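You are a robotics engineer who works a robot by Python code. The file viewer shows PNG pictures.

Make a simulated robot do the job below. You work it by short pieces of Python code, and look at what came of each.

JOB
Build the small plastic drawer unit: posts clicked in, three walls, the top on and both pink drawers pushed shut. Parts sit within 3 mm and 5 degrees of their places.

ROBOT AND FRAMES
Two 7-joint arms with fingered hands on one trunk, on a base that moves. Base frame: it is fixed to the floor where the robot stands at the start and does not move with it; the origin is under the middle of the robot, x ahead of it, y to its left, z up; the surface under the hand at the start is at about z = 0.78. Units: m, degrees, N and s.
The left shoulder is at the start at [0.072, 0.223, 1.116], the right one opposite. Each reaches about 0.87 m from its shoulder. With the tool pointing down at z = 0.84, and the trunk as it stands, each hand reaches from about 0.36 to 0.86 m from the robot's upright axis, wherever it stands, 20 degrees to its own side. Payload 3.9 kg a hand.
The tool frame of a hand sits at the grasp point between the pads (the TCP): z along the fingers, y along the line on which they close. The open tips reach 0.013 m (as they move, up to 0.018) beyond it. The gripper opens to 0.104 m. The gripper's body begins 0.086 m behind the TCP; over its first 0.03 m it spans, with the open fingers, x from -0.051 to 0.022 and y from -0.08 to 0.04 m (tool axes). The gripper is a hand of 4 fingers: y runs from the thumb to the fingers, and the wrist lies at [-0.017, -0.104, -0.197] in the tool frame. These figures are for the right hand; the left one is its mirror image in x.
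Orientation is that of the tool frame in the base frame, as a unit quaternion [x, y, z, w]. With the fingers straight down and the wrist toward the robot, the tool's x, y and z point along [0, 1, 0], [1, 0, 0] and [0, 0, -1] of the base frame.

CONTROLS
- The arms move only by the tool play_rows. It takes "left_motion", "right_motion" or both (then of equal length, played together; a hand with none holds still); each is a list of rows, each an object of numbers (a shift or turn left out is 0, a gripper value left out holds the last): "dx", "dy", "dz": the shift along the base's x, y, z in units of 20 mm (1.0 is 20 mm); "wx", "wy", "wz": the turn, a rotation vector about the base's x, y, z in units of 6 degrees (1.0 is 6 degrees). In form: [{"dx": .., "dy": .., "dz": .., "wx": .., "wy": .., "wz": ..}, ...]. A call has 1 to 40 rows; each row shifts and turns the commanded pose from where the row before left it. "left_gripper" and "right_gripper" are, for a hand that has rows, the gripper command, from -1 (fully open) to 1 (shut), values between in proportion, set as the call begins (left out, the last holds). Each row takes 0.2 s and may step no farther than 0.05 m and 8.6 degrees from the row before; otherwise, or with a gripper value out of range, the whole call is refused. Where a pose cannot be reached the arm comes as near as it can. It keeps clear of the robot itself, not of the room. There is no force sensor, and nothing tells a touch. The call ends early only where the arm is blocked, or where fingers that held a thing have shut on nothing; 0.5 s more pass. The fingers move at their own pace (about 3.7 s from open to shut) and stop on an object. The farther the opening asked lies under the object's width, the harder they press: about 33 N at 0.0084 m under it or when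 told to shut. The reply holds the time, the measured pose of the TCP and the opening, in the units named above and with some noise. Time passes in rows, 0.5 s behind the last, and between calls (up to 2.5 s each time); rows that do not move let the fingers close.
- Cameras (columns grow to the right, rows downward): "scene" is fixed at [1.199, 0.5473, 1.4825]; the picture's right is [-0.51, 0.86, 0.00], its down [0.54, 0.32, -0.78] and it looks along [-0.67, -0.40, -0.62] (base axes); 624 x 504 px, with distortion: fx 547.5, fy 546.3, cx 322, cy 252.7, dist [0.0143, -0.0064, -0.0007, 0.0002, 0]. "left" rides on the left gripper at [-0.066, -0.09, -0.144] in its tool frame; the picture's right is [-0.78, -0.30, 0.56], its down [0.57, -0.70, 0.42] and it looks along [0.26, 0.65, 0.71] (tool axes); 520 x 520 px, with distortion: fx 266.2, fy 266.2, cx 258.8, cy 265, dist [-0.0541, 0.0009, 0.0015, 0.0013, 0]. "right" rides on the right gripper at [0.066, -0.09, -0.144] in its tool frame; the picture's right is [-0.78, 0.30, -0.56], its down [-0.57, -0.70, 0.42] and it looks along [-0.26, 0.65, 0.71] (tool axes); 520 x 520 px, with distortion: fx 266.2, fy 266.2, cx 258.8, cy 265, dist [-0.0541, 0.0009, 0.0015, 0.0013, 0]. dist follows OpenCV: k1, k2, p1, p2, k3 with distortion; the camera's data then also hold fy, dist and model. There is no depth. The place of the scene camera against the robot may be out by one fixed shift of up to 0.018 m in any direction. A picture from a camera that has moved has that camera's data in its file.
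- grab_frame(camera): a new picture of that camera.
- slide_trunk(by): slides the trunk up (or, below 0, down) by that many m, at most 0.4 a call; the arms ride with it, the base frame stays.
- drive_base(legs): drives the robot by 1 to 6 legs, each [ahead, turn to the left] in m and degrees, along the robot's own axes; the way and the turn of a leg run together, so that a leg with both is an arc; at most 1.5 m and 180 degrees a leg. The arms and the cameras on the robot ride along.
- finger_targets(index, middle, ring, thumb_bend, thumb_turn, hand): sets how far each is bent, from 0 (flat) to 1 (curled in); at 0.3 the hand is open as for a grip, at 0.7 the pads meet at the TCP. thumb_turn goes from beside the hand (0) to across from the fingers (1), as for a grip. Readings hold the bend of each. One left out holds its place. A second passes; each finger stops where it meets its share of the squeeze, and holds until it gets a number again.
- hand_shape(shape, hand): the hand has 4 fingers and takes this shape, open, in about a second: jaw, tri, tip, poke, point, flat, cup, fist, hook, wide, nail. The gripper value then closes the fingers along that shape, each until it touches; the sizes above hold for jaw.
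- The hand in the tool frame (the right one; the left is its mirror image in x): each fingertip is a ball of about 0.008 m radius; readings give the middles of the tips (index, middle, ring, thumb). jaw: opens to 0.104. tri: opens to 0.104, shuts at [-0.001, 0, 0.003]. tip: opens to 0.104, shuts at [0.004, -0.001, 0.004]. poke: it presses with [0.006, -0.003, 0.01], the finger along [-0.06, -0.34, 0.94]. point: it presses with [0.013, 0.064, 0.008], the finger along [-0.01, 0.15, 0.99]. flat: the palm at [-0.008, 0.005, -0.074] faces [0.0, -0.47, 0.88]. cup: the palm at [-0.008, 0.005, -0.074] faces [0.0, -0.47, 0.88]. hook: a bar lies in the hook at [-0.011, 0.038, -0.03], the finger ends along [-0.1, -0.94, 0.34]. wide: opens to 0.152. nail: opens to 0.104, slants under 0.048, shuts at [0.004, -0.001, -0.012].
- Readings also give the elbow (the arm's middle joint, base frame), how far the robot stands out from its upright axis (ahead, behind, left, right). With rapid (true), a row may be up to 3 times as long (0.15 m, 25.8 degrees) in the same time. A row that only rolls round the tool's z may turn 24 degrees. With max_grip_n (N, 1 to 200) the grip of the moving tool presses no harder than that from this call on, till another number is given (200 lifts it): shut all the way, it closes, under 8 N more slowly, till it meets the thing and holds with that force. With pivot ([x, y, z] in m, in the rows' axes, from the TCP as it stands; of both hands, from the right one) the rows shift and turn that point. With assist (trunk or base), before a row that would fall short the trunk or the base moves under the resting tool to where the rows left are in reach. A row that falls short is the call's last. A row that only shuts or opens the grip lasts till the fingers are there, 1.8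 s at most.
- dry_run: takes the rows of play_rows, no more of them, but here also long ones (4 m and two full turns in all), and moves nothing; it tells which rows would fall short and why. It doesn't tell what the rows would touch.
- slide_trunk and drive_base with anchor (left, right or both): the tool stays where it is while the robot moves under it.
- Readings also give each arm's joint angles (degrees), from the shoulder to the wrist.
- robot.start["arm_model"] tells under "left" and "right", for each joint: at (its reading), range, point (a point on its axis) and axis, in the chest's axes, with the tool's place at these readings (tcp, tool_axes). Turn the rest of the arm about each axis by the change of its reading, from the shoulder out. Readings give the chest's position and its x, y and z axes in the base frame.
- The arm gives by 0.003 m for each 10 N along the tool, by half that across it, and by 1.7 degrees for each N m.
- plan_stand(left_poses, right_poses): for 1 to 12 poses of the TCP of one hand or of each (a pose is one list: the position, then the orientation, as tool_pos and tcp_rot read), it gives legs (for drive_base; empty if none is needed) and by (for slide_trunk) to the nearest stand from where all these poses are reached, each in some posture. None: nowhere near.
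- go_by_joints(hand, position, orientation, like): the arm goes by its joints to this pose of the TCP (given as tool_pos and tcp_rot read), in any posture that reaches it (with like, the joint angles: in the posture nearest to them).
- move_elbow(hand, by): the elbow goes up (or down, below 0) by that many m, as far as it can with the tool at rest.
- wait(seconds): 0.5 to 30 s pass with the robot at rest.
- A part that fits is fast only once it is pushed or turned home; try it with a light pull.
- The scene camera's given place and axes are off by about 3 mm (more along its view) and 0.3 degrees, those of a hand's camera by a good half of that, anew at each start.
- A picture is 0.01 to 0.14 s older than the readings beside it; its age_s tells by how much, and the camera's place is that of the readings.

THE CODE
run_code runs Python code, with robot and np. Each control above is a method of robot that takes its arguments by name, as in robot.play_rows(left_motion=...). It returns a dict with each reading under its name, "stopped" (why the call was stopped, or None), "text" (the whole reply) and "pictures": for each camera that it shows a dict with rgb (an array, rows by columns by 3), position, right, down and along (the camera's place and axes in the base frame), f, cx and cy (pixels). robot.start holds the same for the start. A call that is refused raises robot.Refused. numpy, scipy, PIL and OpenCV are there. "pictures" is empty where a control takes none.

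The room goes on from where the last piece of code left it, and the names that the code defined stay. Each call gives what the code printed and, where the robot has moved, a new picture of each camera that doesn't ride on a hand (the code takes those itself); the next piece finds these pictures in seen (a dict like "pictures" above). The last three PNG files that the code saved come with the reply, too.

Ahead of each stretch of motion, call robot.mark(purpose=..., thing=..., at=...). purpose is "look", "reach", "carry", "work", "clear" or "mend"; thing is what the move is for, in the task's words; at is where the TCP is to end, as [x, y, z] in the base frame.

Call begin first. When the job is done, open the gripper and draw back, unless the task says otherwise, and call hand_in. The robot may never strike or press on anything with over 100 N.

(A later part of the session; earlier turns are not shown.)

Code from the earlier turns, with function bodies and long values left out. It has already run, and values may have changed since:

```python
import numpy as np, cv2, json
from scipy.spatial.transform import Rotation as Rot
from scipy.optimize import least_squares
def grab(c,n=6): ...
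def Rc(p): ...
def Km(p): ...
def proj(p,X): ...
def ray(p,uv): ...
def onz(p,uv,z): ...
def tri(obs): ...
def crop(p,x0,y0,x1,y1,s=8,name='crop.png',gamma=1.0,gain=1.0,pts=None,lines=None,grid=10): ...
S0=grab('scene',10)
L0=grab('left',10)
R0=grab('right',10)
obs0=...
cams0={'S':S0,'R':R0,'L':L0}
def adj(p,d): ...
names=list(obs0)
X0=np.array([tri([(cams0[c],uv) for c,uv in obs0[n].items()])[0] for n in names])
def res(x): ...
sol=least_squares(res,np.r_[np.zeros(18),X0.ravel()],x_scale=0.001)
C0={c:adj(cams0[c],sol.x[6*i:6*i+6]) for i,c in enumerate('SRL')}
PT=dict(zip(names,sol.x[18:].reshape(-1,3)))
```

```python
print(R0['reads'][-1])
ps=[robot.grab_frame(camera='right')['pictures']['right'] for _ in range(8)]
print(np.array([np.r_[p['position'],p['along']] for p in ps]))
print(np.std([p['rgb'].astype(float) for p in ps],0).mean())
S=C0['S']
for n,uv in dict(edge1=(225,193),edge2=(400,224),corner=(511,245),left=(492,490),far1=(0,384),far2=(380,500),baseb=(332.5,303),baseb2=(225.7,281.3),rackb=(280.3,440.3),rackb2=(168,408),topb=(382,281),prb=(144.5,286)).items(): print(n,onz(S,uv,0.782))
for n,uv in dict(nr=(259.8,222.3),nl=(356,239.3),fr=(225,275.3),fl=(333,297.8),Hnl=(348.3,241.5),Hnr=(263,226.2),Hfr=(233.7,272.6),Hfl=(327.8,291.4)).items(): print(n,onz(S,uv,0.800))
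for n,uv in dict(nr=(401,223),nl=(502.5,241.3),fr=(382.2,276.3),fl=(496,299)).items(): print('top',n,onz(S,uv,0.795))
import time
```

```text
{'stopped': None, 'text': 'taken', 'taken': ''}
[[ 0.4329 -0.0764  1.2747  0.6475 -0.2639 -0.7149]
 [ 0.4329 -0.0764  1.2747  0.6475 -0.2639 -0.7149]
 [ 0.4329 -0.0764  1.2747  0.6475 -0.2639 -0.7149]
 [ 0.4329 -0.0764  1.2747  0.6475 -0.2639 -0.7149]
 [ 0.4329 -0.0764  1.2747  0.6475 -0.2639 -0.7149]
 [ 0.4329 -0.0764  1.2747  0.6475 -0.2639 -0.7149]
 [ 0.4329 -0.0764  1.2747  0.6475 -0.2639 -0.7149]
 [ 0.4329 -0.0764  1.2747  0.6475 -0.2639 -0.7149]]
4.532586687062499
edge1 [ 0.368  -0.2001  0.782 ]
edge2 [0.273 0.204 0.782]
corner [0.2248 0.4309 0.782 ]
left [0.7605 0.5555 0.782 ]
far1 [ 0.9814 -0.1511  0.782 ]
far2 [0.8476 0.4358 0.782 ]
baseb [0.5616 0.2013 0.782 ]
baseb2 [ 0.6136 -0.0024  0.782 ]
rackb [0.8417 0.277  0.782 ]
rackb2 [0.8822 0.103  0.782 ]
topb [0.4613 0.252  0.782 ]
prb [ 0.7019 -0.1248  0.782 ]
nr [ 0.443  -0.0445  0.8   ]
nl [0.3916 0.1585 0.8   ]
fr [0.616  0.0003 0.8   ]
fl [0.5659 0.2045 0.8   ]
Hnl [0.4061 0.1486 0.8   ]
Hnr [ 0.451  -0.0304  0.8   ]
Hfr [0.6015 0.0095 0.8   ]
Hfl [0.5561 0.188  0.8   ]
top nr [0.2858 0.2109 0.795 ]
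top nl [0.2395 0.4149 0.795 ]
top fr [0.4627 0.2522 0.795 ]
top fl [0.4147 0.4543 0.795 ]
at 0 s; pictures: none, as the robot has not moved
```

```python
from scipy.ndimage import map_coordinates, gaussian_filter1d
def Rz(d): return Rot.from_euler('z',d,degrees=True).as_matrix()
def Ryaw(yaw,tx=0,ty=0): return Rot.from_rotvec(np.radians([tx,ty,0])).as_matrix()@Rz(yaw)
def fproj(p,X):
    Y=(np.atleast_2d(X)-p['position'])@Rc(p).T; x=Y[:,0]/Y[:,2]; y=Y[:,1]/Y[:,2]
    k1,k2,p1,p2,k3=p['dist']; r2=x*x+y*y; g=1+k1*r2+k2*r2*r2
    uv=np.c_[p['f']*(x*g+2*p1*x*y+p2*(r2+2*x*x))+p['cx'], p['fy']*(y*g+p1*(r2+2*y*y)+2*p2*x*y)+p['cy']]
    uv[(Y[:,2]<0.02)|(r2>4)]=-999
    return uv
# a model: function(params)-> (segments Nx2x3, boxes [(c,R,half)])
def boxsegs(c,R,h,which='all'):
    S=[]
    for ax in range(3):
        o=[i for i in range(3) if i!=ax]
        for s1 in(-1,1):
            for s2 in(-1,1):
                if which=='top' and (ax==2 or s2<0): continue
                if which=='vert' and ax!=2: continue
                if which=='nobottom' and ax!=2 and s2<0: continue
                if which=='notop' and ax!=2 and s2>0: continue
                a=np.zeros(3);a[o[0]]=s1*h[o[0]];a[o[1]]=s2*h[o[1]];b=a.copy();a[ax]=-h[ax];b[ax]=h[ax]
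                S.append([c+R@a,c+R@b])
    return S
def occluded(cam,X,boxes,eps=0.0006):
    occ=np.zeros(len(X),bool)
    for c,R,h in boxes:
        h=np.maximum(np.array(h)-eps,1e-4); o=(X-c)@R; d=(cam-X)@R
        with np.errstate(divide='ignore',invalid='ignore'):
            t1=(-h-o)/d;t2=(h-o)/d
        tn=np.minimum(t1,t2).max(1);tf=np.maximum(t1,t2).min(1)
        occ|=(tn<tf)&(tf>0)&(tn<1)
    return occ
def find_edges(p,segs,boxes,rng=2.0,step=2.0,thr=4,end=1.5,mask=None,own=None):
    # returns seg index, t, measured uv, normal, strength ; own: boxes for silhouette-only test
    img=p['rgb'];H,W=img.shape[:2];out=[]
    for i,(a,b) in enumerate(segs):
        tt=np.linspace(0,1,20); uu=fproj(p,a+tt[:,None]*(b-a)); ok=(uu[:,0]>-900)
        if ok.sum()<2: continue
        Lp=np.linalg.norm(np.diff(uu[ok],axis=0),axis=1).sum()*19/(ok.sum()-1)
        if Lp<2*end+0.5: continue
        n=max(1,int((Lp-2*end)/step)+1); t=np.linspace(end/Lp,1-end/Lp,n) if n>1 else np.array([.5])
        X=a+t[:,None]*(b-a); uv=fproj(p,X); tg=fproj(p,X+1e-3*(b-a))-uv; tg/=np.linalg.norm(tg,axis=1)[:,None]+1e-12; nn=np.c_[-tg[:,1],tg[:,0]]
        ok=(uv[:,0]>3)&(uv[:,0]<W-4)&(uv[:,1]>3)&(uv[:,1]<H-4)&~occluded(p['position'],X,boxes)
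        if own is not None:
            v=X-p['position']; w=np.cross(v,b-a); w/=np.linalg.norm(w,axis=1)[:,None]
            ok&=~(occluded(p['position'],p['position']+2*(v+0.0012*w),own,0)&occluded(p['position'],p['position']+2*(v-0.0012*w),own,0))
        if mask is not None:
            iu=np.clip(np.round(uv).astype(int),0,[W-1,H-1]); ok&=~mask[iu[:,1],iu[:,0]]
        s=np.arange(-rng-1.5,rng+1.501,0.25)
        for j in np.where(ok)[0]:
            q=uv[j]+s[:,None,None]*nn[j]+np.array([-.7,0,.7])[None,:,None]*tg[j]
            pr=np.stack([map_coordinates(img[...,k],[q[...,1],q[...,0]],order=1,mode='nearest').mean(1) for k in range(3)],1)
            g=np.linalg.norm(gaussian_filter1d(pr,2.0,axis=0,order=1,mode='nearest'),axis=1)*4/1.73
            pk=[k for k in range(6,len(s)-6) if g[k]>=g[k-1] and g[k]>g[k+1] and g[k]>thr]
            if not pk: continue
            k=max(pk,key=lambda k:g[k]*np.exp(-0.5*(s[k]/rng)**2))
            d=0.5*(g[k-1]-g[k+1])/(g[k-1]-2*g[k]+g[k+1])
            out.append([i,t[j],*(uv[j]+(s[k]+0.25*d)*nn[j]),*nn[j],g[k]])
    return np.array(out).reshape(-1,7)
def eres(p,segs,E):
    if len(E)==0: return np.zeros(0)
    S=np.array(segs)[E[:,0].astype(int)]; X=S[:,0]+E[:,1:2]*(S[:,1]-S[:,0])
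    return ((fproj(p,X)-E[:,2:4])*E[:,4:6]).sum(1)*np.minimum(1,E[:,6]/15)
def fit(model,par,free,views,others=[],rngs=(3,1.5,1.2),sil=False,prior={},verbose=True,**kw):
    par=dict(par); p0=dict(par)
    for rng in rngs:
        segs,bx=model(par)
        Es=[find_edges(v,segs,bx+others,rng=rng,mask=v.get('mask'),own=bx if sil else None,**kw) for v in views]
        def f(x):
            q=dict(par);q.update(zip(free,x)); sg,_=model(q)
            return np.concatenate([eres(v,sg,E)/0.3 for v,E in zip(views,Es)]+[[(q[k]-p0[k])/s for k,s in prior.items()]])
        so=least_squares(f,[par[k] for k in free],loss='cauchy',x_scale='jac',diff_step=None)
        par.update(zip(free,so.x))
    sd=np.sqrt(np.diag(np.linalg.pinv(so.jac.T@so.jac)))
    if verbose: print(' '.join(f'{k}={par[k]:.4f}({s:.4f})' for k,s in zip(free,sd)),[len(E) for E in Es],'med',np.round(np.median(abs(so.fun))*0.3,2))
    fit.E=Es
    return par
def vis_lines(p,segs,boxes):
    L=[]
    for a,b in segs:
        t=np.linspace(0,1,30);X=a+t[:,None]*(b-a);uv=fproj(p,X);ok=~occluded(p['position'],X,boxes)&(uv[:,0]>-900)
        for k in range(29):
            if ok[k] and ok[k+1]: L.append([uv[k],uv[k+1]])
    return L
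def m_base(q):
    R=Rz(q['yaw']);c=np.array([q['x'],q['y'],q['z']-q['t']/2]);h=np.array([q['d']/2,q['w']/2,q['t']/2])
    S=boxsegs(c,R,h)
    for sx in(-1,1):
        for sy in(-1,1):
            S+=boxsegs(c+R@[sx*q['hd']/2,sy*q['hw']/2,0],R,[q['hs']/2,q['hs']/2,q['t']/2],'top')
    return S,[(c,R,h)]
def m_box(q):
    R=Ryaw(q['yaw'],q.get('tx',0),q.get('ty',0));c=np.array([q['x'],q['y'],q['z']])-R[:,2]*q['t']/2;h=np.array([q['d']/2,q['w']/2,q['t']/2])
    return boxsegs(c,R,h,q.get('which','all')),[(c,R,h)]
V0=[C0['S'],C0['R'],C0['L']]
walls={}
for k in 'rml':
    a,b=PT[f'W{k}_n'],PT[f'W{k}_f'];c=(a+b)/2
    walls[k]=dict(x=c[0],y=c[1],z=0.9545,yaw=13,d=np.linalg.norm(a-b),w=0.004,t=0.138,which='nobottom')
wb=[m_box(w)[1][0] for w in walls.values()]
for k in 'rml': walls[k]=fit(m_box,walls[k],['x','y','z','yaw','d','w'],V0,wb,sil=True)
base=dict(x=0.5040,y=0.079,z=0.800,yaw=14.4,d=0.179,w=0.21,t=0.016,hd=0.154,hw=0.184,hs=0.012)
base=fit(m_base,base,list(base),V0,wb)
posts={}
for k in 'abcd':
    c=PT['P_'+k]; posts[k]=dict(x=c[0],y=c[1],z=0.965,yaw=13,d=0.022,w=0.022,t=0.163,which='all')
pb=[m_box(w)[1][0] for w in posts.values()]
for i,k in enumerate('abcd'): posts[k]=fit(m_box,posts[k],['x','y','z','d','w','t'],V0[:2],pb[:i]+pb[i+1:],sil=True)
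sg=sum([m_box(w)[0] for w in posts.values()],[])+m_base(base)[0];pb=[m_box(w)[1][0] for w in posts.values()]
crop(C0['S'],120,145,260,305,7,'a.png',gamma=0.6,lines=vis_lines(C0['S'],sg,pb+wb+m_base(base)[1]))
crop(C0['R'],20,230,225,400,6,'b.png',gamma=0.6,lines=vis_lines(C0['R'],sg,pb+m_base(base)[1]))
```

```text
x=0.7797(0.0001) y=0.1025(0.0001) z=0.9545(0.0003) yaw=13.1157(0.0682) d=0.1379(0.0005) w=0.0052(0.0003) [94, 70, 73] med 0.14
x=0.7652(0.0001) y=0.1678(0.0001) z=0.9545(0.0003) yaw=13.1103(0.0527) d=0.1702(0.0006) w=0.0043(0.0004) [105, 67, 83] med 0.09
x=0.7506(0.0001) y=0.2319(0.0001) z=0.9551(0.0001) yaw=13.1917(0.0432) d=0.1458(0.0003) w=-0.0000(0.0001) [139, 155, 135] med 0.12
x=0.5047(0.0001) y=0.0802(0.0001) z=0.8011(0.0001) yaw=14.7779(0.0431) d=0.1787(0.0002) w=0.2095(0.0001) t=0.0157(0.0002) hd=0.1527(0.0004) hw=0.1838(0.0003) hs=0.0122(0.0002) [212, 209, 160] med 0.19
x=0.5207(0.0002) y=-0.0832(0.0001) z=0.9714(0.0005) d=0.0178(0.0006) w=0.0197(0.0003) t=0.1674(0.0009) [79, 42] med 0.11
x=0.5831(0.0001) y=-0.1301(0.0001) z=0.9677(0.0004) d=0.0186(0.0004) w=0.0192(0.0003) t=0.1638(0.0010) [52, 61] med 0.09
x=0.6184(0.0002) y=-0.0606(0.0001) z=0.9659(0.0006) d=0.0210(0.0004) w=0.0183(0.0002) t=0.1618(0.0009) [77, 80] med 0.11
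x=0.6804(0.0001) y=-0.1075(0.0001) z=0.9685(0.0006) d=0.0198(0.0004) w=0.0184(0.0003) t=0.1645(0.0008) [85, 70] med 0.09
at 0 s; pictures: a.png, b.png
```

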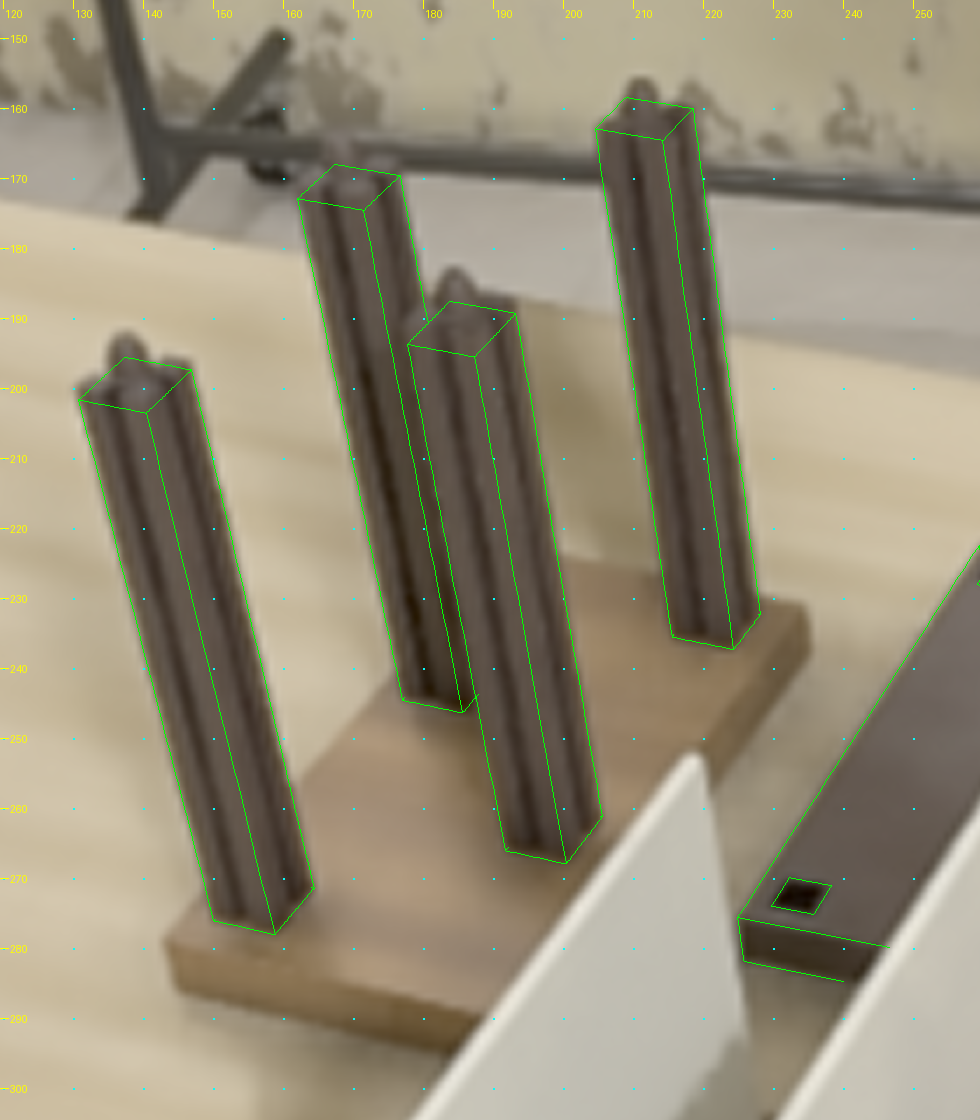

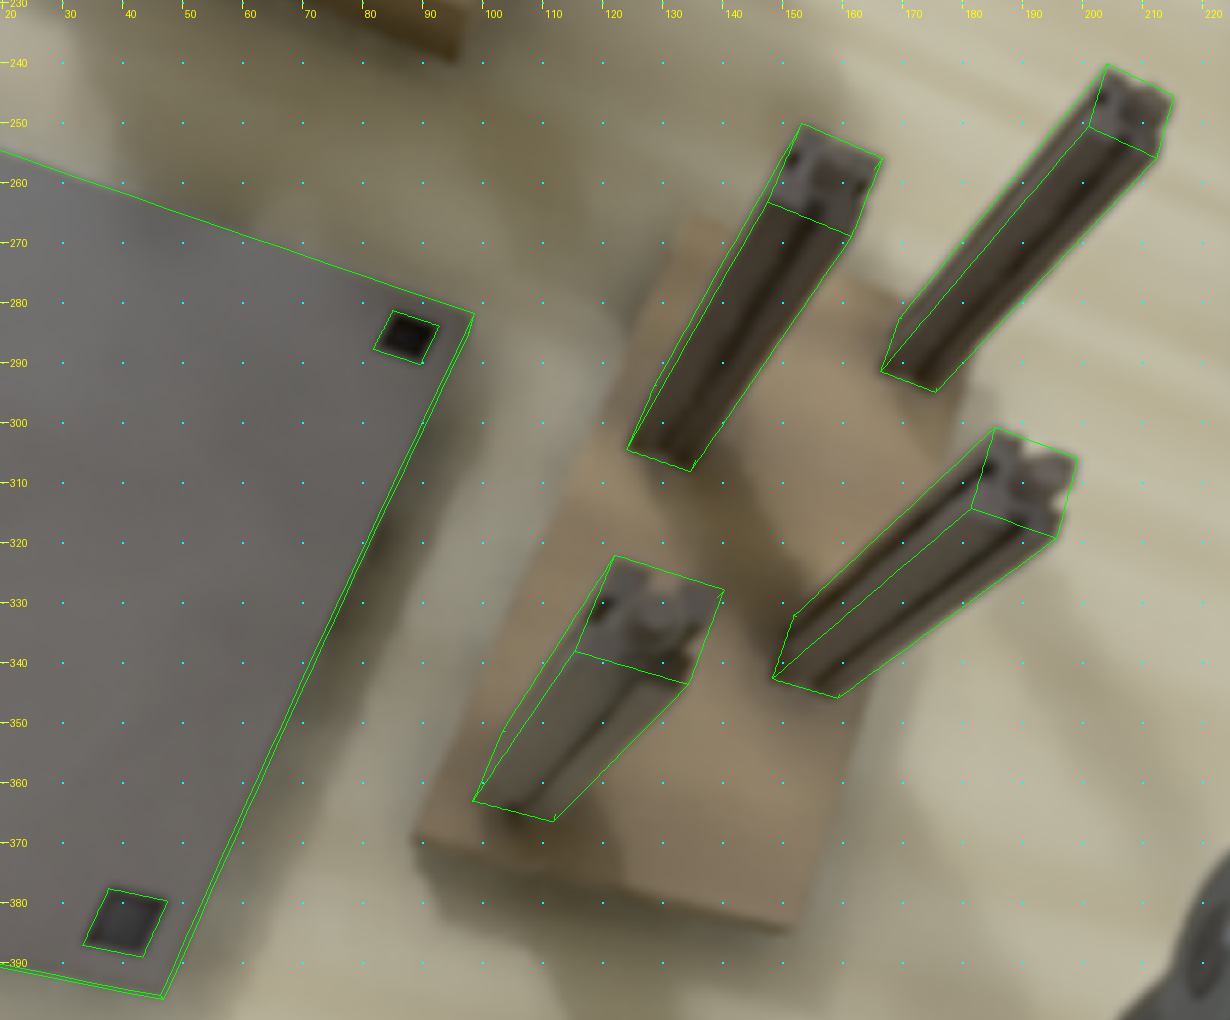

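```python
from scipy.spatial.transform import Slerp
RD=np.array([[0,1,0],[1,0,0],[0,0,-1.]]).T
def Rt(yaw,pitch=0,roll=0):
    # pitch>0: fingers swing forward (toward tool y); roll about tool y
    return Rz(yaw)@RD@Rot.from_euler('x',-pitch,degrees=True).as_matrix()@Rot.from_euler('y',roll,degrees=True).as_matrix()
cmd={h:[np.array(robot.start[h+'_tool_pos'],float),RD.copy()] for h in('left','right')}
last=robot.start; LOG=[]
def path(h,wps,v=0.035,w=7.0,blend=0.03,acc=2.0,n=None,start=None):
    p0,R0_=start or cmd[h]
    Ps=[np.array(p0)]+[np.array(a,float) for a,b in wps]; Rs=[R0_]
    for a,b in wps: Rs.append(Rs[-1] if b is None else b)
    d=[max(np.linalg.norm(Ps[i+1]-Ps[i])/v,np.degrees(Rot.from_matrix(Rs[i+1]@Rs[i].T).magnitude())/w,1e-6) for i in range(len(wps))]
    s=np.r_[0,np.cumsum(d)]; sl=Slerp(s,Rot.from_matrix(Rs)); Ps=np.array(Ps)
    def at(u):
        u=min(max(u,0),s[-1])
        p=np.array([np.interp(u,s,Ps[:,k]) for k in range(3)])
        for i in range(1,len(s)-1):
            b=min(blend/v,d[i-1]/2,d[i]/2)
            if abs(u-s[i])<b:
                A=Ps[i]-(Ps[i]-Ps[i-1])*b/d[i-1];B=Ps[i]+(Ps[i+1]-Ps[i])*b/d[i];t=(u-s[i]+b)/(2*b)
                p=(1-t)**2*A+2*t*(1-t)*Ps[i]+t*t*B
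        return p,sl([u])[0].as_matrix()
    N=n or max(2,int(np.ceil(s[-1]+acc))); a=min(acc,N/2)
    tt=np.linspace(0,N,N*20+1); vv=np.minimum(1,np.minimum(tt,N-tt)/a); cs=np.r_[0,np.cumsum((vv[1:]+vv[:-1])/2)]; us=cs[::20]/cs[-1]*s[-1]
    return [at(u) for u in us]
def torows(Q):
    rows=[]
    for (p,R),(q,S_) in zip(Q[:-1],Q[1:]):
        dp=(q-p)/0.02; wv=np.degrees(Rot.from_matrix(S_@R.T).as_rotvec())/6
        rows.append(dict(zip(['dx','dy','dz','wx','wy','wz'],map(float,np.r_[dp,wv]))))
    return rows
def meas(h,r=None):
    r=r or last
    return np.array(r[h+'_tool_pos']),Rot.from_quat(r[h+'_tcp_rot']).as_matrix()
def report(h,r):
    p,R=meas(h,r)
    print(f"t={r['time']} {h} pos",p,'err mm',np.round((p-cmd[h][0])*1e3,1),'rot err',np.round(np.degrees(Rot.from_matrix(R@cmd[h][1].T).as_rotvec()),2),'open',r[h+'_opening'],'stopped',r['stopped'])
    if r['stopped'] or 'short' in r['text']: print(r['text'])
def play(h,Q,grip=None,hold=0,**kw):
    global last
    rows=torows(Q)+[{'dx':0.0}]*hold
    a={h+'_motion':rows}
    if grip is not None: a[h+'_gripper']=float(grip)
    r=robot.play_rows(**a,**kw); cmd[h]=[Q[-1][0].copy(),Q[-1][1].copy()]; last=r
    LOG.append((h,cmd[h][0].copy(),cmd[h][1].copy(),{k:v for k,v in r.items() if k!='pictures'}))
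    report(h,r); return r
def go(h,wps,grip=None,hold=0,max_grip_n=None,**kw):
    k={} if max_grip_n is None else {'max_grip_n':max_grip_n}
    return play(h,path(h,wps,**kw),grip,hold,**k)
def setgrip(h,g,hold=1,**kw): return play(h,[tuple(cmd[h])],g,hold,**kw)
def gv(op): return 1-2*op/0.104
def dry(h,wps):
    Q=[tuple(cmd[h])]
    for a,b in wps: Q.append((np.array(a,float),Q[-1][1] if b is None else b))
    r=robot.dry_run(**{h+'_motion':torows(Q)}); print(r['text']); return r
def tips(h): print('tips',np.array(last[h+'_fingertips']).tolist(),'bend',last[h+'_bend'],'joints',last[h+'_joint angles'],'elbow',last[h+'_elbow'])
def bpt(u,v,z=0,b=None):
    b=b or base
    return np.array([b['x'],b['y'],b['z']])+Rz(b['yaw'])@np.array([u,v,z],float)
H={k:bpt(sx*0.0765,sy*0.092) for k,(sx,sy) in dict(nr=(-1,-1),nl=(-1,1),fr=(1,-1),fl=(1,1)).items()}
Z=np.array([0,0,1.])
wp=[]
for k,hh in zip('acdb',['nl','fl','fr','nr']):
    c=np.array([posts[k]['x'],posts[k]['y'],0.955])
    wp+=[(c+0.05*Z,Rt(13)),(c,None),(c+0.04*Z,None),(H[hh]+0.19*Z,Rt(14.8)),(H[hh]+0.145*Z,None),(H[hh]+0.21*Z,None)]
dry('right',wp)
dry('right',[([0.78,0.10,1.0],Rt(103)),([0.78,0.10,0.935],None),([0.78,0.10,1.13],None),([0.481,0.169,1.13],Rt(104.8)),([0.481,0.169,0.945],None),([0.481,0.169,1.0],None),([0.75,0.233,1.0],None),([0.75,0.233,0.935],None),([0.75,0.233,1.13],None),([0.528,-0.009,1.13],None),([0.528,-0.009,0.945],None),([0.58,0.1,1.13],Rt(14.8))])
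dry('left',[([0.78,0.10,1.0],Rt(-77)),([0.78,0.10,0.935],None),([0.78,0.10,1.13],None),([0.481,0.169,1.13],Rt(-75)),([0.481,0.169,0.945],None),([0.481,0.169,1.0],None),([0.75,0.233,1.0],None),([0.75,0.233,0.935],None),([0.75,0.233,1.13],None),([0.528,-0.009,1.13],None),([0.528,-0.009,0.945],None),([0.58,0.1,1.13],Rt(14.8)),([0.35,0.333,0.9],Rt(13)),([0.35,0.333,0.81],None),([0.505,0.08,1.03],None),([0.47,0.37,0.84],None),([0.27,0.02,0.86],None)])
```

```text
every row is in reach
right fingertips at the last pose, as now bent (base frame): [[0.509, -0.002, 1.007], [0.515, -0.024, 1.006], [0.521, -0.048, 1.01], [0.397, -0.044, 1.009]]
right hand would fall short: row 1, 2, 3, 4, 5, 6, 7, 8, 9, 10, 11, 12 (row 1: joint 7 at its end (1 is at the shoulder); short by 0.245 m and 67.0 degrees; another posture of the arm reaches the last pose; with assist the robot looks for a place from which the rows are in reach)
right fingertips at the last pose, as now bent (base frame): [[0.634, 0.126, 1.126], [0.641, 0.104, 1.125], [0.646, 0.081, 1.129], [0.522, 0.084, 1.128]]
Traceback (most recent call last):
  File "code8", line 69, in <module>
    dry('left',[([0.78,0.10,1.0],Rt(-77)),([0.78,0.10,0.935],None),([0.78,0.10,1.13],None),([0.481,0.169,1.13],Rt(-75)),([0.481,0.169,0.945],None),([0.481,0.169,1.0],None),([0.75,0.233,1.0],None),([0.75,0.233,0.935],None),([0.75,0.233,1.13],None),([0.528,-0.009,1.13],None),([0.528,-0.009,0.945],None),([0.58,0.1,1.13],Rt(14.8)),([0.35,0.333,0.9],Rt(13)),([0.35,0.333,0.81],None),([0.505,0.08,1.03],None),([0.47,0.37,0.84],None),([0.27,0.02,0.86],None)])
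    ~~~^^^^^^^^^^^^^^^^^^^^^^^^^^^^^^^^^^^^^^^^^^^^^^^^^^^^^^^^^^^^^^^^^^^^^^^^^^^^^^^^^^^^^^^^^^^^^^^^^^^^^^^^^^^^^^^^^^^^^^^^^^^^^^^^^^^^^^^^^^^^^^^^^^^^^^^^^^^^^^^^^^^^^^^^^^^^^^^^^^^^^^^^^^^^^^^^^^^^^^^^^^^^^^^^^^^^^^^^^^^^^^^^^^^^^^^^^^^^^^^^^^^^^^^^^^^^^^^^^^^^^^^^^^^^^^^^^^^^^^^^^^^^^^^^^^^^^^^^^^^^^^^^^^^^^^^^^^^^^^^^^^^^^^^^^^^^^^^^^^^^^^^^^^^^^^^^^^^^^^^^^^^^^^^^^^^^^^^^^^^^^^^^^^^^^^^^^^^^^^^^^^^^^^^^^^^^^^^^^^^^^^^^^^^^^^^^^^^^^^^^^^^^^^^
  File "code8", line 56, in dry
    r=robot.dry_run(**{h+'_motion':torows(Q)}); print(r['text']); return r
Refused: row 17 goes too far
at 0 s; pictures: scene
```

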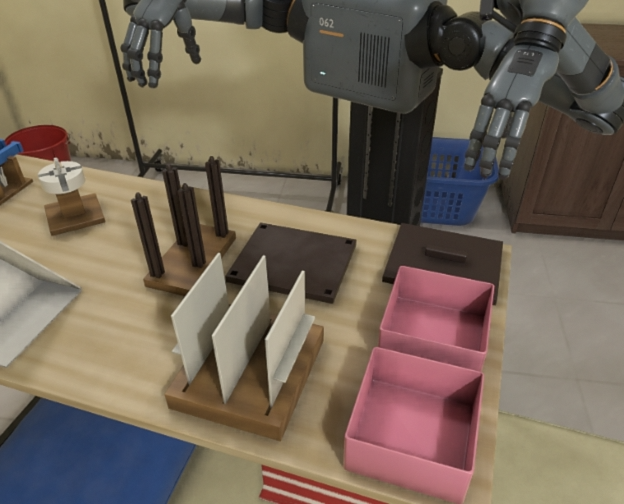

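```python
AM=robot.start['arm_model']
def fk(h,q,chest=None):
    m=AM[h];R=np.eye(3);t=np.zeros(3);pts=[]
    for i in range(7):
        a=np.array(m['axis'][i]);a/=np.linalg.norm(a);p=np.array(m['point'][i]);pts.append(R@p+t)
        Q=Rot.from_rotvec(a*np.radians(q[i]-m['at'][i])).as_matrix()
        t=t+R@(p-Q@p);R=R@Q
    c=np.array(last['chest position']) if chest is None else np.array(chest)
    return R@np.array(m['tcp'])+t+c,R@np.array(m['tool_axes']).T,np.array(pts)+c
def ik(h,p,R,q0,chest=None):
    rg=np.array(AM[h]['range']);mid=rg.mean(1);hw=(rg[:,1]-rg[:,0])/2
    def f(q):
        a,b,_=fk(h,q,chest); return np.r_[(a-p)*1000,np.degrees(Rot.from_matrix(b@R.T).as_rotvec())*3,0.5*((q-mid)/hw)**3,0.004*(q-q0)]
    s=least_squares(f,np.clip(q0,rg[:,0]+.1,rg[:,1]-.1),bounds=(rg[:,0],rg[:,1])); return s.x,np.linalg.norm(s.fun[:6])
def ikseq(h,wps,dz=0,dx=0):
    q=np.array(last[h+'_joint angles']);R=cmd[h][1];ch=np.array(last['chest position'])+[dx,0,dz]
    for a,b in wps:
        R=R if b is None else b; q,e=ik(h,np.array(a),R,q,ch); print(np.round(a,3),np.round(q),round(e,1),'elbow',np.round(fk(h,q,ch)[2][3],2))
wl=[([0.78,0.10,1.0],Rt(-77)),([0.78,0.10,0.935],None),([0.78,0.10,1.13],None),([0.481,0.169,1.13],Rt(-75)),([0.481,0.169,0.945],None),([0.481,0.169,1.0],None),([0.75,0.233,1.0],None),([0.75,0.233,0.935],None),([0.75,0.233,1.13],None),([0.528,-0.009,1.13],None),([0.528,-0.009,0.945],None),([0.58,0.1,1.13],Rt(14.8)),([0.35,0.333,0.9],Rt(13)),([0.35,0.333,0.81],None),([0.505,0.08,1.03],None)]
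dry('left',wl)
wd=[([0.47,0.37,0.84],Rt(13)),([0.26,0.02,0.86],None),([0.26,0.02,0.95],None)]
dry('left',wd)
ikseq('left',wl+wd);print();ikseq('left',wl+wd,dz=0.15);print();ikseq('right',wp[::3])
```

```text
left hand would fall short: row 1, 2, 3, 4, 7, 8, 9, 10, 13, 14, 15 (row 1: the arm is stretched; short by 0.039 m and 7.0 degrees; another posture of the arm reaches the last pose; with assist the robot looks for a place from which the rows are in reach)
left fingertips at the last pose, as now bent (base frame): [[0.565, 0.082, 1.026], [0.561, 0.105, 1.025], [0.555, 0.128, 1.029], [0.446, 0.067, 1.028]]
left hand would fall short: row 2, 3 (row 2: the arm would meet the robot's body; short by 0.281 m and 0.0 degrees; the last pose is in reach with the trunk moved by -0.1 m; with assist the robot looks for a place from which the rows are in reach)
left fingertips at the last pose, as now bent (base frame): [[0.32, 0.022, 0.946], [0.316, 0.045, 0.945], [0.31, 0.068, 0.949], [0.201, 0.007, 0.948]]
[0.78 0.1  1.  ] [ 91.  22. -41.  21.  91. -78. -62.] 26.0 elbow [0.38 0.21 1.16]
[0.78  0.1   0.935] [ 86.  20. -42.  21.  91. -74. -64.] 24.5 elbow [0.38 0.21 1.13]
[0.78 0.1  1.13] [101.  25. -40.  21.  91. -84. -56.] 40.2 elbow [0.37 0.21 1.22]
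[0.481 0.169 1.13 ] [ 67.  83. -30. 115. 124. -81. -19.] 0.0 elbow [0.22 0.47 1.18]
[0.481 0.169 0.945] [ 43.  83. -34. 126. 108. -62. -26.] 0.0 elbow [0.19 0.49 1.12]
[0.481 0.169 1.   ] [ 46.  82. -28. 125. 113. -69. -23.] 0.0 elbow [0.2  0.49 1.13]
[0.75  0.233 1.   ] [ 88.  33. -37.  21.  91. -88. -69.] 12.5 elbow [0.37 0.27 1.16]
[0.75  0.233 0.935] [ 82.  31. -37.  21.  91. -84. -72.] 10.7 elbow [0.38 0.27 1.13]
[0.75  0.233 1.13 ] [ 98.  36. -37.  21.  91. -93. -63.] 27.4 elbow [0.36 0.27 1.22]
[ 0.528 -0.009  1.13 ] [ 85.  53. -46. 103. 105. -78.  -2.] 0.0 elbow [0.34 0.36 1.18]
[ 0.528 -0.009  0.945] [ 68.  54. -57. 114.  89. -61.  -4.] 0.0 elbow [0.32 0.39 1.1 ]
[0.58 0.1  1.13] [105.  66. -76. 113.  80. -90.  85.] 0.0 elbow [0.29 0.38 1.26]
[0.35  0.333 0.9  ] [ 12. 147. -35. 144. 126. -16.  25.] 66.6 elbow [0.06 0.39 1.35]
[0.35  0.333 0.81 ] [-25. 147. -16. 144. 164.  26. -16.] 38.7 elbow [0.16 0.39 1.33]
[0.505 0.08  1.03 ] [-66. 147.  85. 127.  76. -77.  98.] 1.7 elbow [0.24 0.39 1.27]
[0.47 0.37 0.84] [-40. 108.  10. 132.  37. -41.  84.] 0.0 elbow [0.08 0.5  1.19]
[0.26 0.02 0.86] [-66. 147.  29. 144. -14. -28. 165.] 130.7 elbow [0.24 0.41 1.24]
[0.26 0.02 0.95] [-22. 147.  13. 144.  -8.   9. 172.] 151.3 elbow [0.16 0.38 1.34]

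[0.78 0.1  1.  ] [ 79.  18. -43.  21.  91. -67. -68.] 28.3 elbow [0.38 0.21 1.24]
[0.78  0.1   0.935] [ 74.  16. -44.  21.  91. -61. -71.] 35.7 elbow [0.37 0.21 1.22]
[0.78 0.1  1.13] [ 89.  21. -41.  21.  91. -77. -62.] 25.2 elbow [0.38 0.21 1.3 ]
[0.481 0.169 1.13 ] [ 41.  79. -24. 125. 108. -70. -23.] 0.0 elbow [0.2  0.49 1.25]
[0.481 0.169 0.945] [ 27.  70. -39. 121.  88. -56. -31.] 0.0 elbow [0.18 0.48 1.18]
[0.481 0.169 1.   ] [ 29.  73. -33. 124.  93. -60. -28.] 0.0 elbow [0.19 0.48 1.2 ]
[0.75  0.233 1.   ] [ 75.  28. -38.  21.  91. -77. -76.] 14.2 elbow [0.37 0.27 1.24]
[0.75  0.233 0.935] [ 70.  27. -38.  21.  91. -71. -79.] 21.3 elbow [0.37 0.27 1.21]
[0.75  0.233 1.13 ] [ 86.  32. -37.  21.  91. -87. -70.] 11.5 elbow [0.37 0.27 1.3 ]
[ 0.528 -0.009  1.13 ] [ 64.  49. -46. 113.  87. -71.  -4.] 0.0 elbow [0.33 0.38 1.23]
[ 0.528 -0.009  0.945] [ 50.  45. -59. 107.  71. -55. -11.] 0.0 elbow [0.3  0.37 1.15]
[0.58 0.1  1.13] [ 77.  61. -68. 121.  55. -90.  91.] 0.0 elbow [0.31 0.4  1.29]
[0.35  0.333 0.9  ] [ 25. 111. -88. 142. -13. -42. 120.] 0.0 elbow [0.08 0.5  1.35]
[0.35  0.333 0.81 ] [  9.  93. -77. 126. -20. -45. 120.] 0.0 elbow [0.09 0.51 1.26]
[0.505 0.08  1.03 ] [ 62.  58. -73. 132.  38. -92. 101.] 0.0 elbow [0.3  0.41 1.23]
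[0.47 0.37 0.84] [ 22.  90. -72. 117.   6. -38. 100.] 0.0 elbow [0.13 0.51 1.25]
[0.26 0.02 0.86] [-16.  24. -73. 126. -45. -92.  78.] 0.0 elbow [-0.01  0.31  1.  ]
[0.26 0.02 0.95] [-32.   8. -72. 135. -59. -92.  55.] 0.0 elbow [-0.08  0.22  1.01]

[ 0.521 -0.083  1.005] [  78.   70.  -57.  114. -106.   74. -130.] 0.0 elbow [ 0.28 -0.43  1.17]
[0.407 0.15  0.991] [ 110.   32.  -79.  104. -105.   78.  -94.] 0.0 elbow [ 0.36 -0.23  1.25]
[ 0.618 -0.061  1.005] [  97.   60.  -82.   90.  -97.   61. -137.] 0.0 elbow [ 0.32 -0.38  1.22]
[0.555 0.189 0.991] [ 110.   22.  -86.   71.  -99.   65. -117.] 0.0 elbow [ 0.36 -0.18  1.24]
[ 0.68  -0.107  1.005] [  94.   59.  -83.   76.  -91.   57. -152.] 0.0 elbow [ 0.32 -0.37  1.21]
[0.602 0.011 0.991] [ 101.   51.  -86.   88.  -99.   60. -130.] 0.0 elbow [ 0.34 -0.33  1.23]
[ 0.583 -0.13   1.005] [  95.   76.  -83.  102.  -95.   58. -141.] 0.0 elbow [ 0.27 -0.43  1.22]
[ 0.454 -0.028  0.991] [ 103.   69.  -83.  123. -103.   67. -112.] 0.0 elbow [ 0.29 -0.4   1.25]
at 0 s; pictures: scene
```

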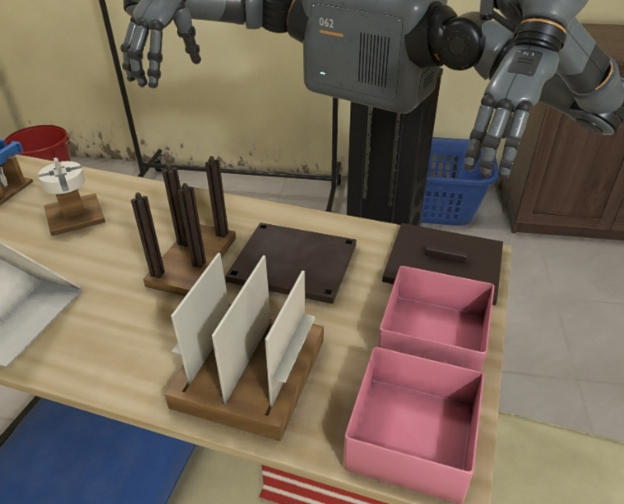

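```python
VIEWS={'R0':R0,'L0':L0,'S0':S0}
def snap(tag,cs=('right','scene'),n=8):
    for c in cs:
        p=grab(c,n); p.pop('reads'); p['state']={k:v for k,v in last.items() if k!='pictures'}
        if c!='scene': p['cmd']=(cmd[c][0].copy(),cmd[c][1].copy())
        VIEWS[c[0].upper()+tag]=p
def full(p,name,s=2,**k): return crop(p,0,0,p['rgb'].shape[1],p['rgb'].shape[0],s,name,grid=k.pop('grid',50),**k)
pa=np.array([posts['a']['x'],posts['a']['y'],0.955])
robot.mark(purpose='reach',thing='first post',at=pa.tolist())
last=robot.hand_shape(shape='tri',hand='right'); tips('right')
r=go('right',[(pa+0.05*Z,Rt(13.1))],grip=gv(0.05)); print(r['text']); print(r['pictures'].keys())
snap('1'); full(VIEWS['R1'],'a.png',gamma=0.7)
```

```text
tips [[0.0123, 0.0594, 0.0035], [-0.0113, 0.0593, 0.0041], [-0.0306, -0.0067, -0.0508], [0.0, -0.0594, 0.001]] bend [0.3, 0.3, 0.93, 0.3, 0.98] joints [74.4, 66.9, -31.5, 105.5, -107.1, 100.3, -132.7] elbow [0.2875, -0.4288, 1.1649]
t=3.0 right pos [ 0.5199 -0.0824  1.0047] err mm [-0.8  0.8 -0.3] rot err [-0.07 -0.09  0.14] open 0.0486 stopped None
time: 3.0
left_tool_pos: [0.4574, 0.3973, 1.1006]
left_tcp_rot: [0.707, 0.707, 0.0, 0.001]
left_opening: 0.1038
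left_shape: jaw
left_bend: [0.3, 0.3, 0.3, 0.3, 0.98]
left_fingertips: [[-0.0119, 0.0602, 0.0026], [0.0122, 0.0597, 0.0041], [0.0346, 0.0601, -0.0002], [-0.0002, -0.0599, 0.0008]]
left_joint angles: [4.9, 74.9, 33.3, 127.8, 79.2, -98.2, 30.0]
left_elbow: [0.1077, 0.5067, 1.0602]
right_tool_pos: [0.5199, -0.0824, 1.0047]
right_tcp_rot: [0.621, 0.784, 0.0, 0.001]
right_opening: 0.0486
right_shape: tri
right_bend: [0.51, 0.51, 0.95, 0.53, 1.0]
right_fingertips: [[0.0105, 0.0327, 0.0042], [-0.0114, 0.0334, 0.0034], [-0.0299, -0.0072, -0.0538], [0.0002, -0.0347, 0.0034]]
right_joint angles: [63.0, 62.4, -39.0, 113.8, -114.4, 84.7, -134.4]
right_elbow: [0.2938, -0.4265, 1.1095]
right joints allow a turn about the tool's z of: [330.0, -30.0]
trunk travel left (down, up): [-0.568, 0.372]
robot x, y, heading: [0.0015, -0.0007, 0.0]
stands out: [0.59, 0.235, 0.58, 0.501]
chest position: [-0.0012, -0.0005, 1.1156]
chest axes: [[1.0, 0.0, 0.0], [0.0, 1.0, 0.0], [0.0, 0.0, 1.0]]
dict_keys([])
at 3 s; pictures: scene, a.png
```

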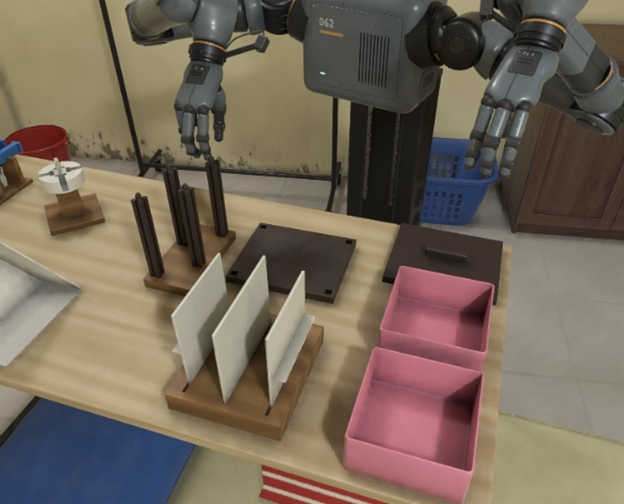

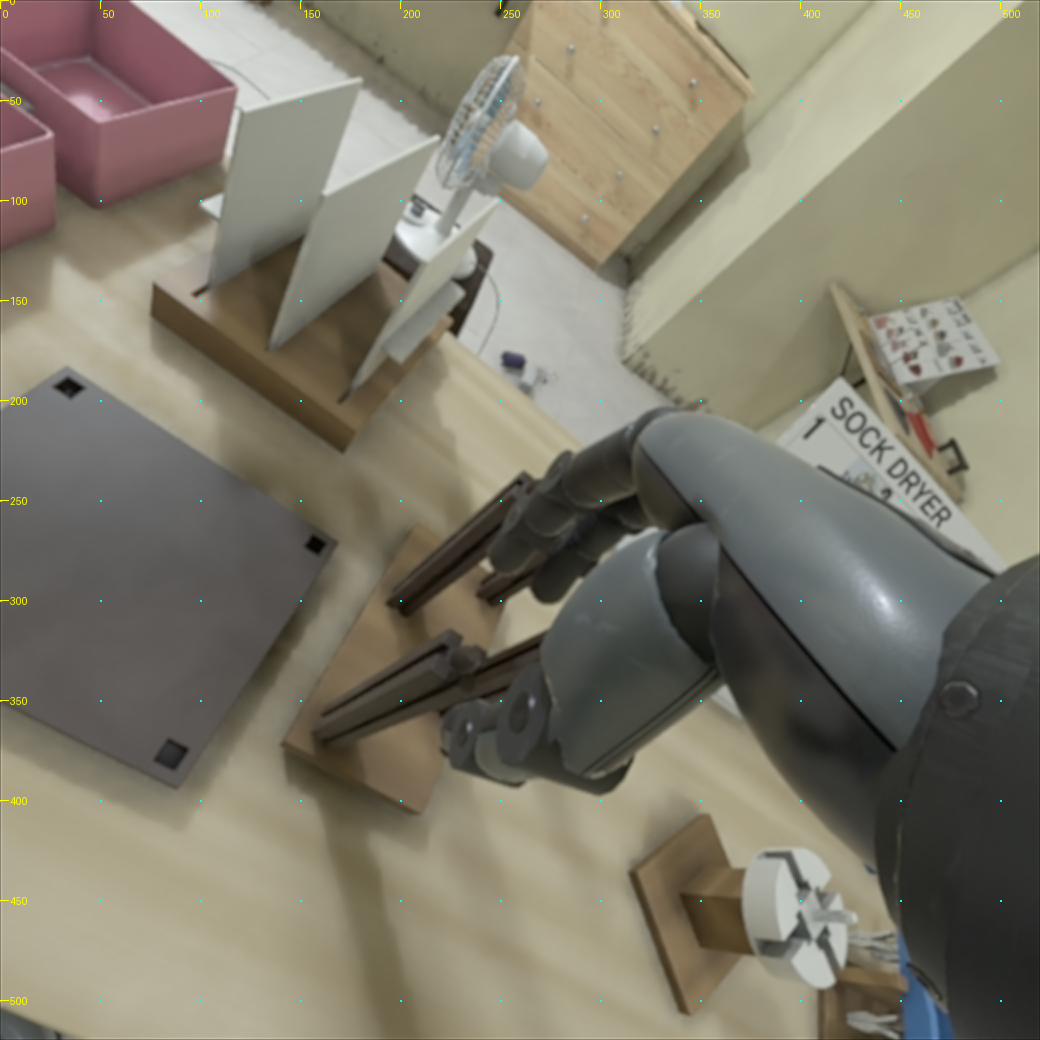

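```python
for k in ['R0','R1','L0']:
    p=VIEWS[k];h='right' if k[0]=='R' else 'left'; st=p.setdefault('state',{k:v for k,v in robot.start.items() if k!='pictures'}); t,R=meas(h,st)
    print(k,R.T@(p['position']-t),(Rc(p)@R).ravel())
def tipsW(p,h):
    t,R=meas(h,p['state']); return t+np.array(p['state'][h+'_fingertips'])@R.T
def circ(p,c,r):
    v=c-p['position'];a=np.cross(v,[1,0.1,0]);a/=np.linalg.norm(a);b=np.cross(v,a);b/=np.linalg.norm(b)
    th=np.linspace(0,2*np.pi,25); return fproj(p,c+r*(np.cos(th)[:,None]*a+np.sin(th)[:,None]*b))
p=VIEWS['R1']
for k in 'abcd': posts[k].update(z=0.970,d=0.02,w=0.02,t=0.166)
sg=sum([m_box(w)[0] for w in posts.values()],[])+m_base(base)[0];pb=[m_box(w)[1][0] for w in posts.values()]
crop(p,130,225,300,400,6,'a.png',gamma=0.55,lines=vis_lines(p,sg,pb+m_base(base)[1])+[circ(p,c,0.008) for c in tipsW(p,'right')[[0,1,3]]])
crop(p,195,300,265,370,14,'b.png',gamma=0.55)
q=adj(VIEWS['S1'],sol.x[:6])
crop(q,165,100,245,185,12,'c.png',gamma=0.6,lines=[circ(q,c,0.008) for c in tipsW(p,'right')[[0,1,3]]])
```

```text
R0 [ 0.0649 -0.0904 -0.1411] [-0.7754  0.2982 -0.5566 -0.5732 -0.7022  0.4224 -0.2649  0.6465  0.7154]
R1 [ 0.0652 -0.0916 -0.1434] [-0.7771  0.2968 -0.555  -0.5716 -0.7018  0.4251 -0.2634  0.6476  0.715 ]
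L0 [-0.0671 -0.0907 -0.1444] [-0.7746 -0.297   0.5584  0.5735 -0.7021  0.4221  0.2666  0.6472  0.7142]
at 3 s; pictures: a.png, b.png, c.png
```

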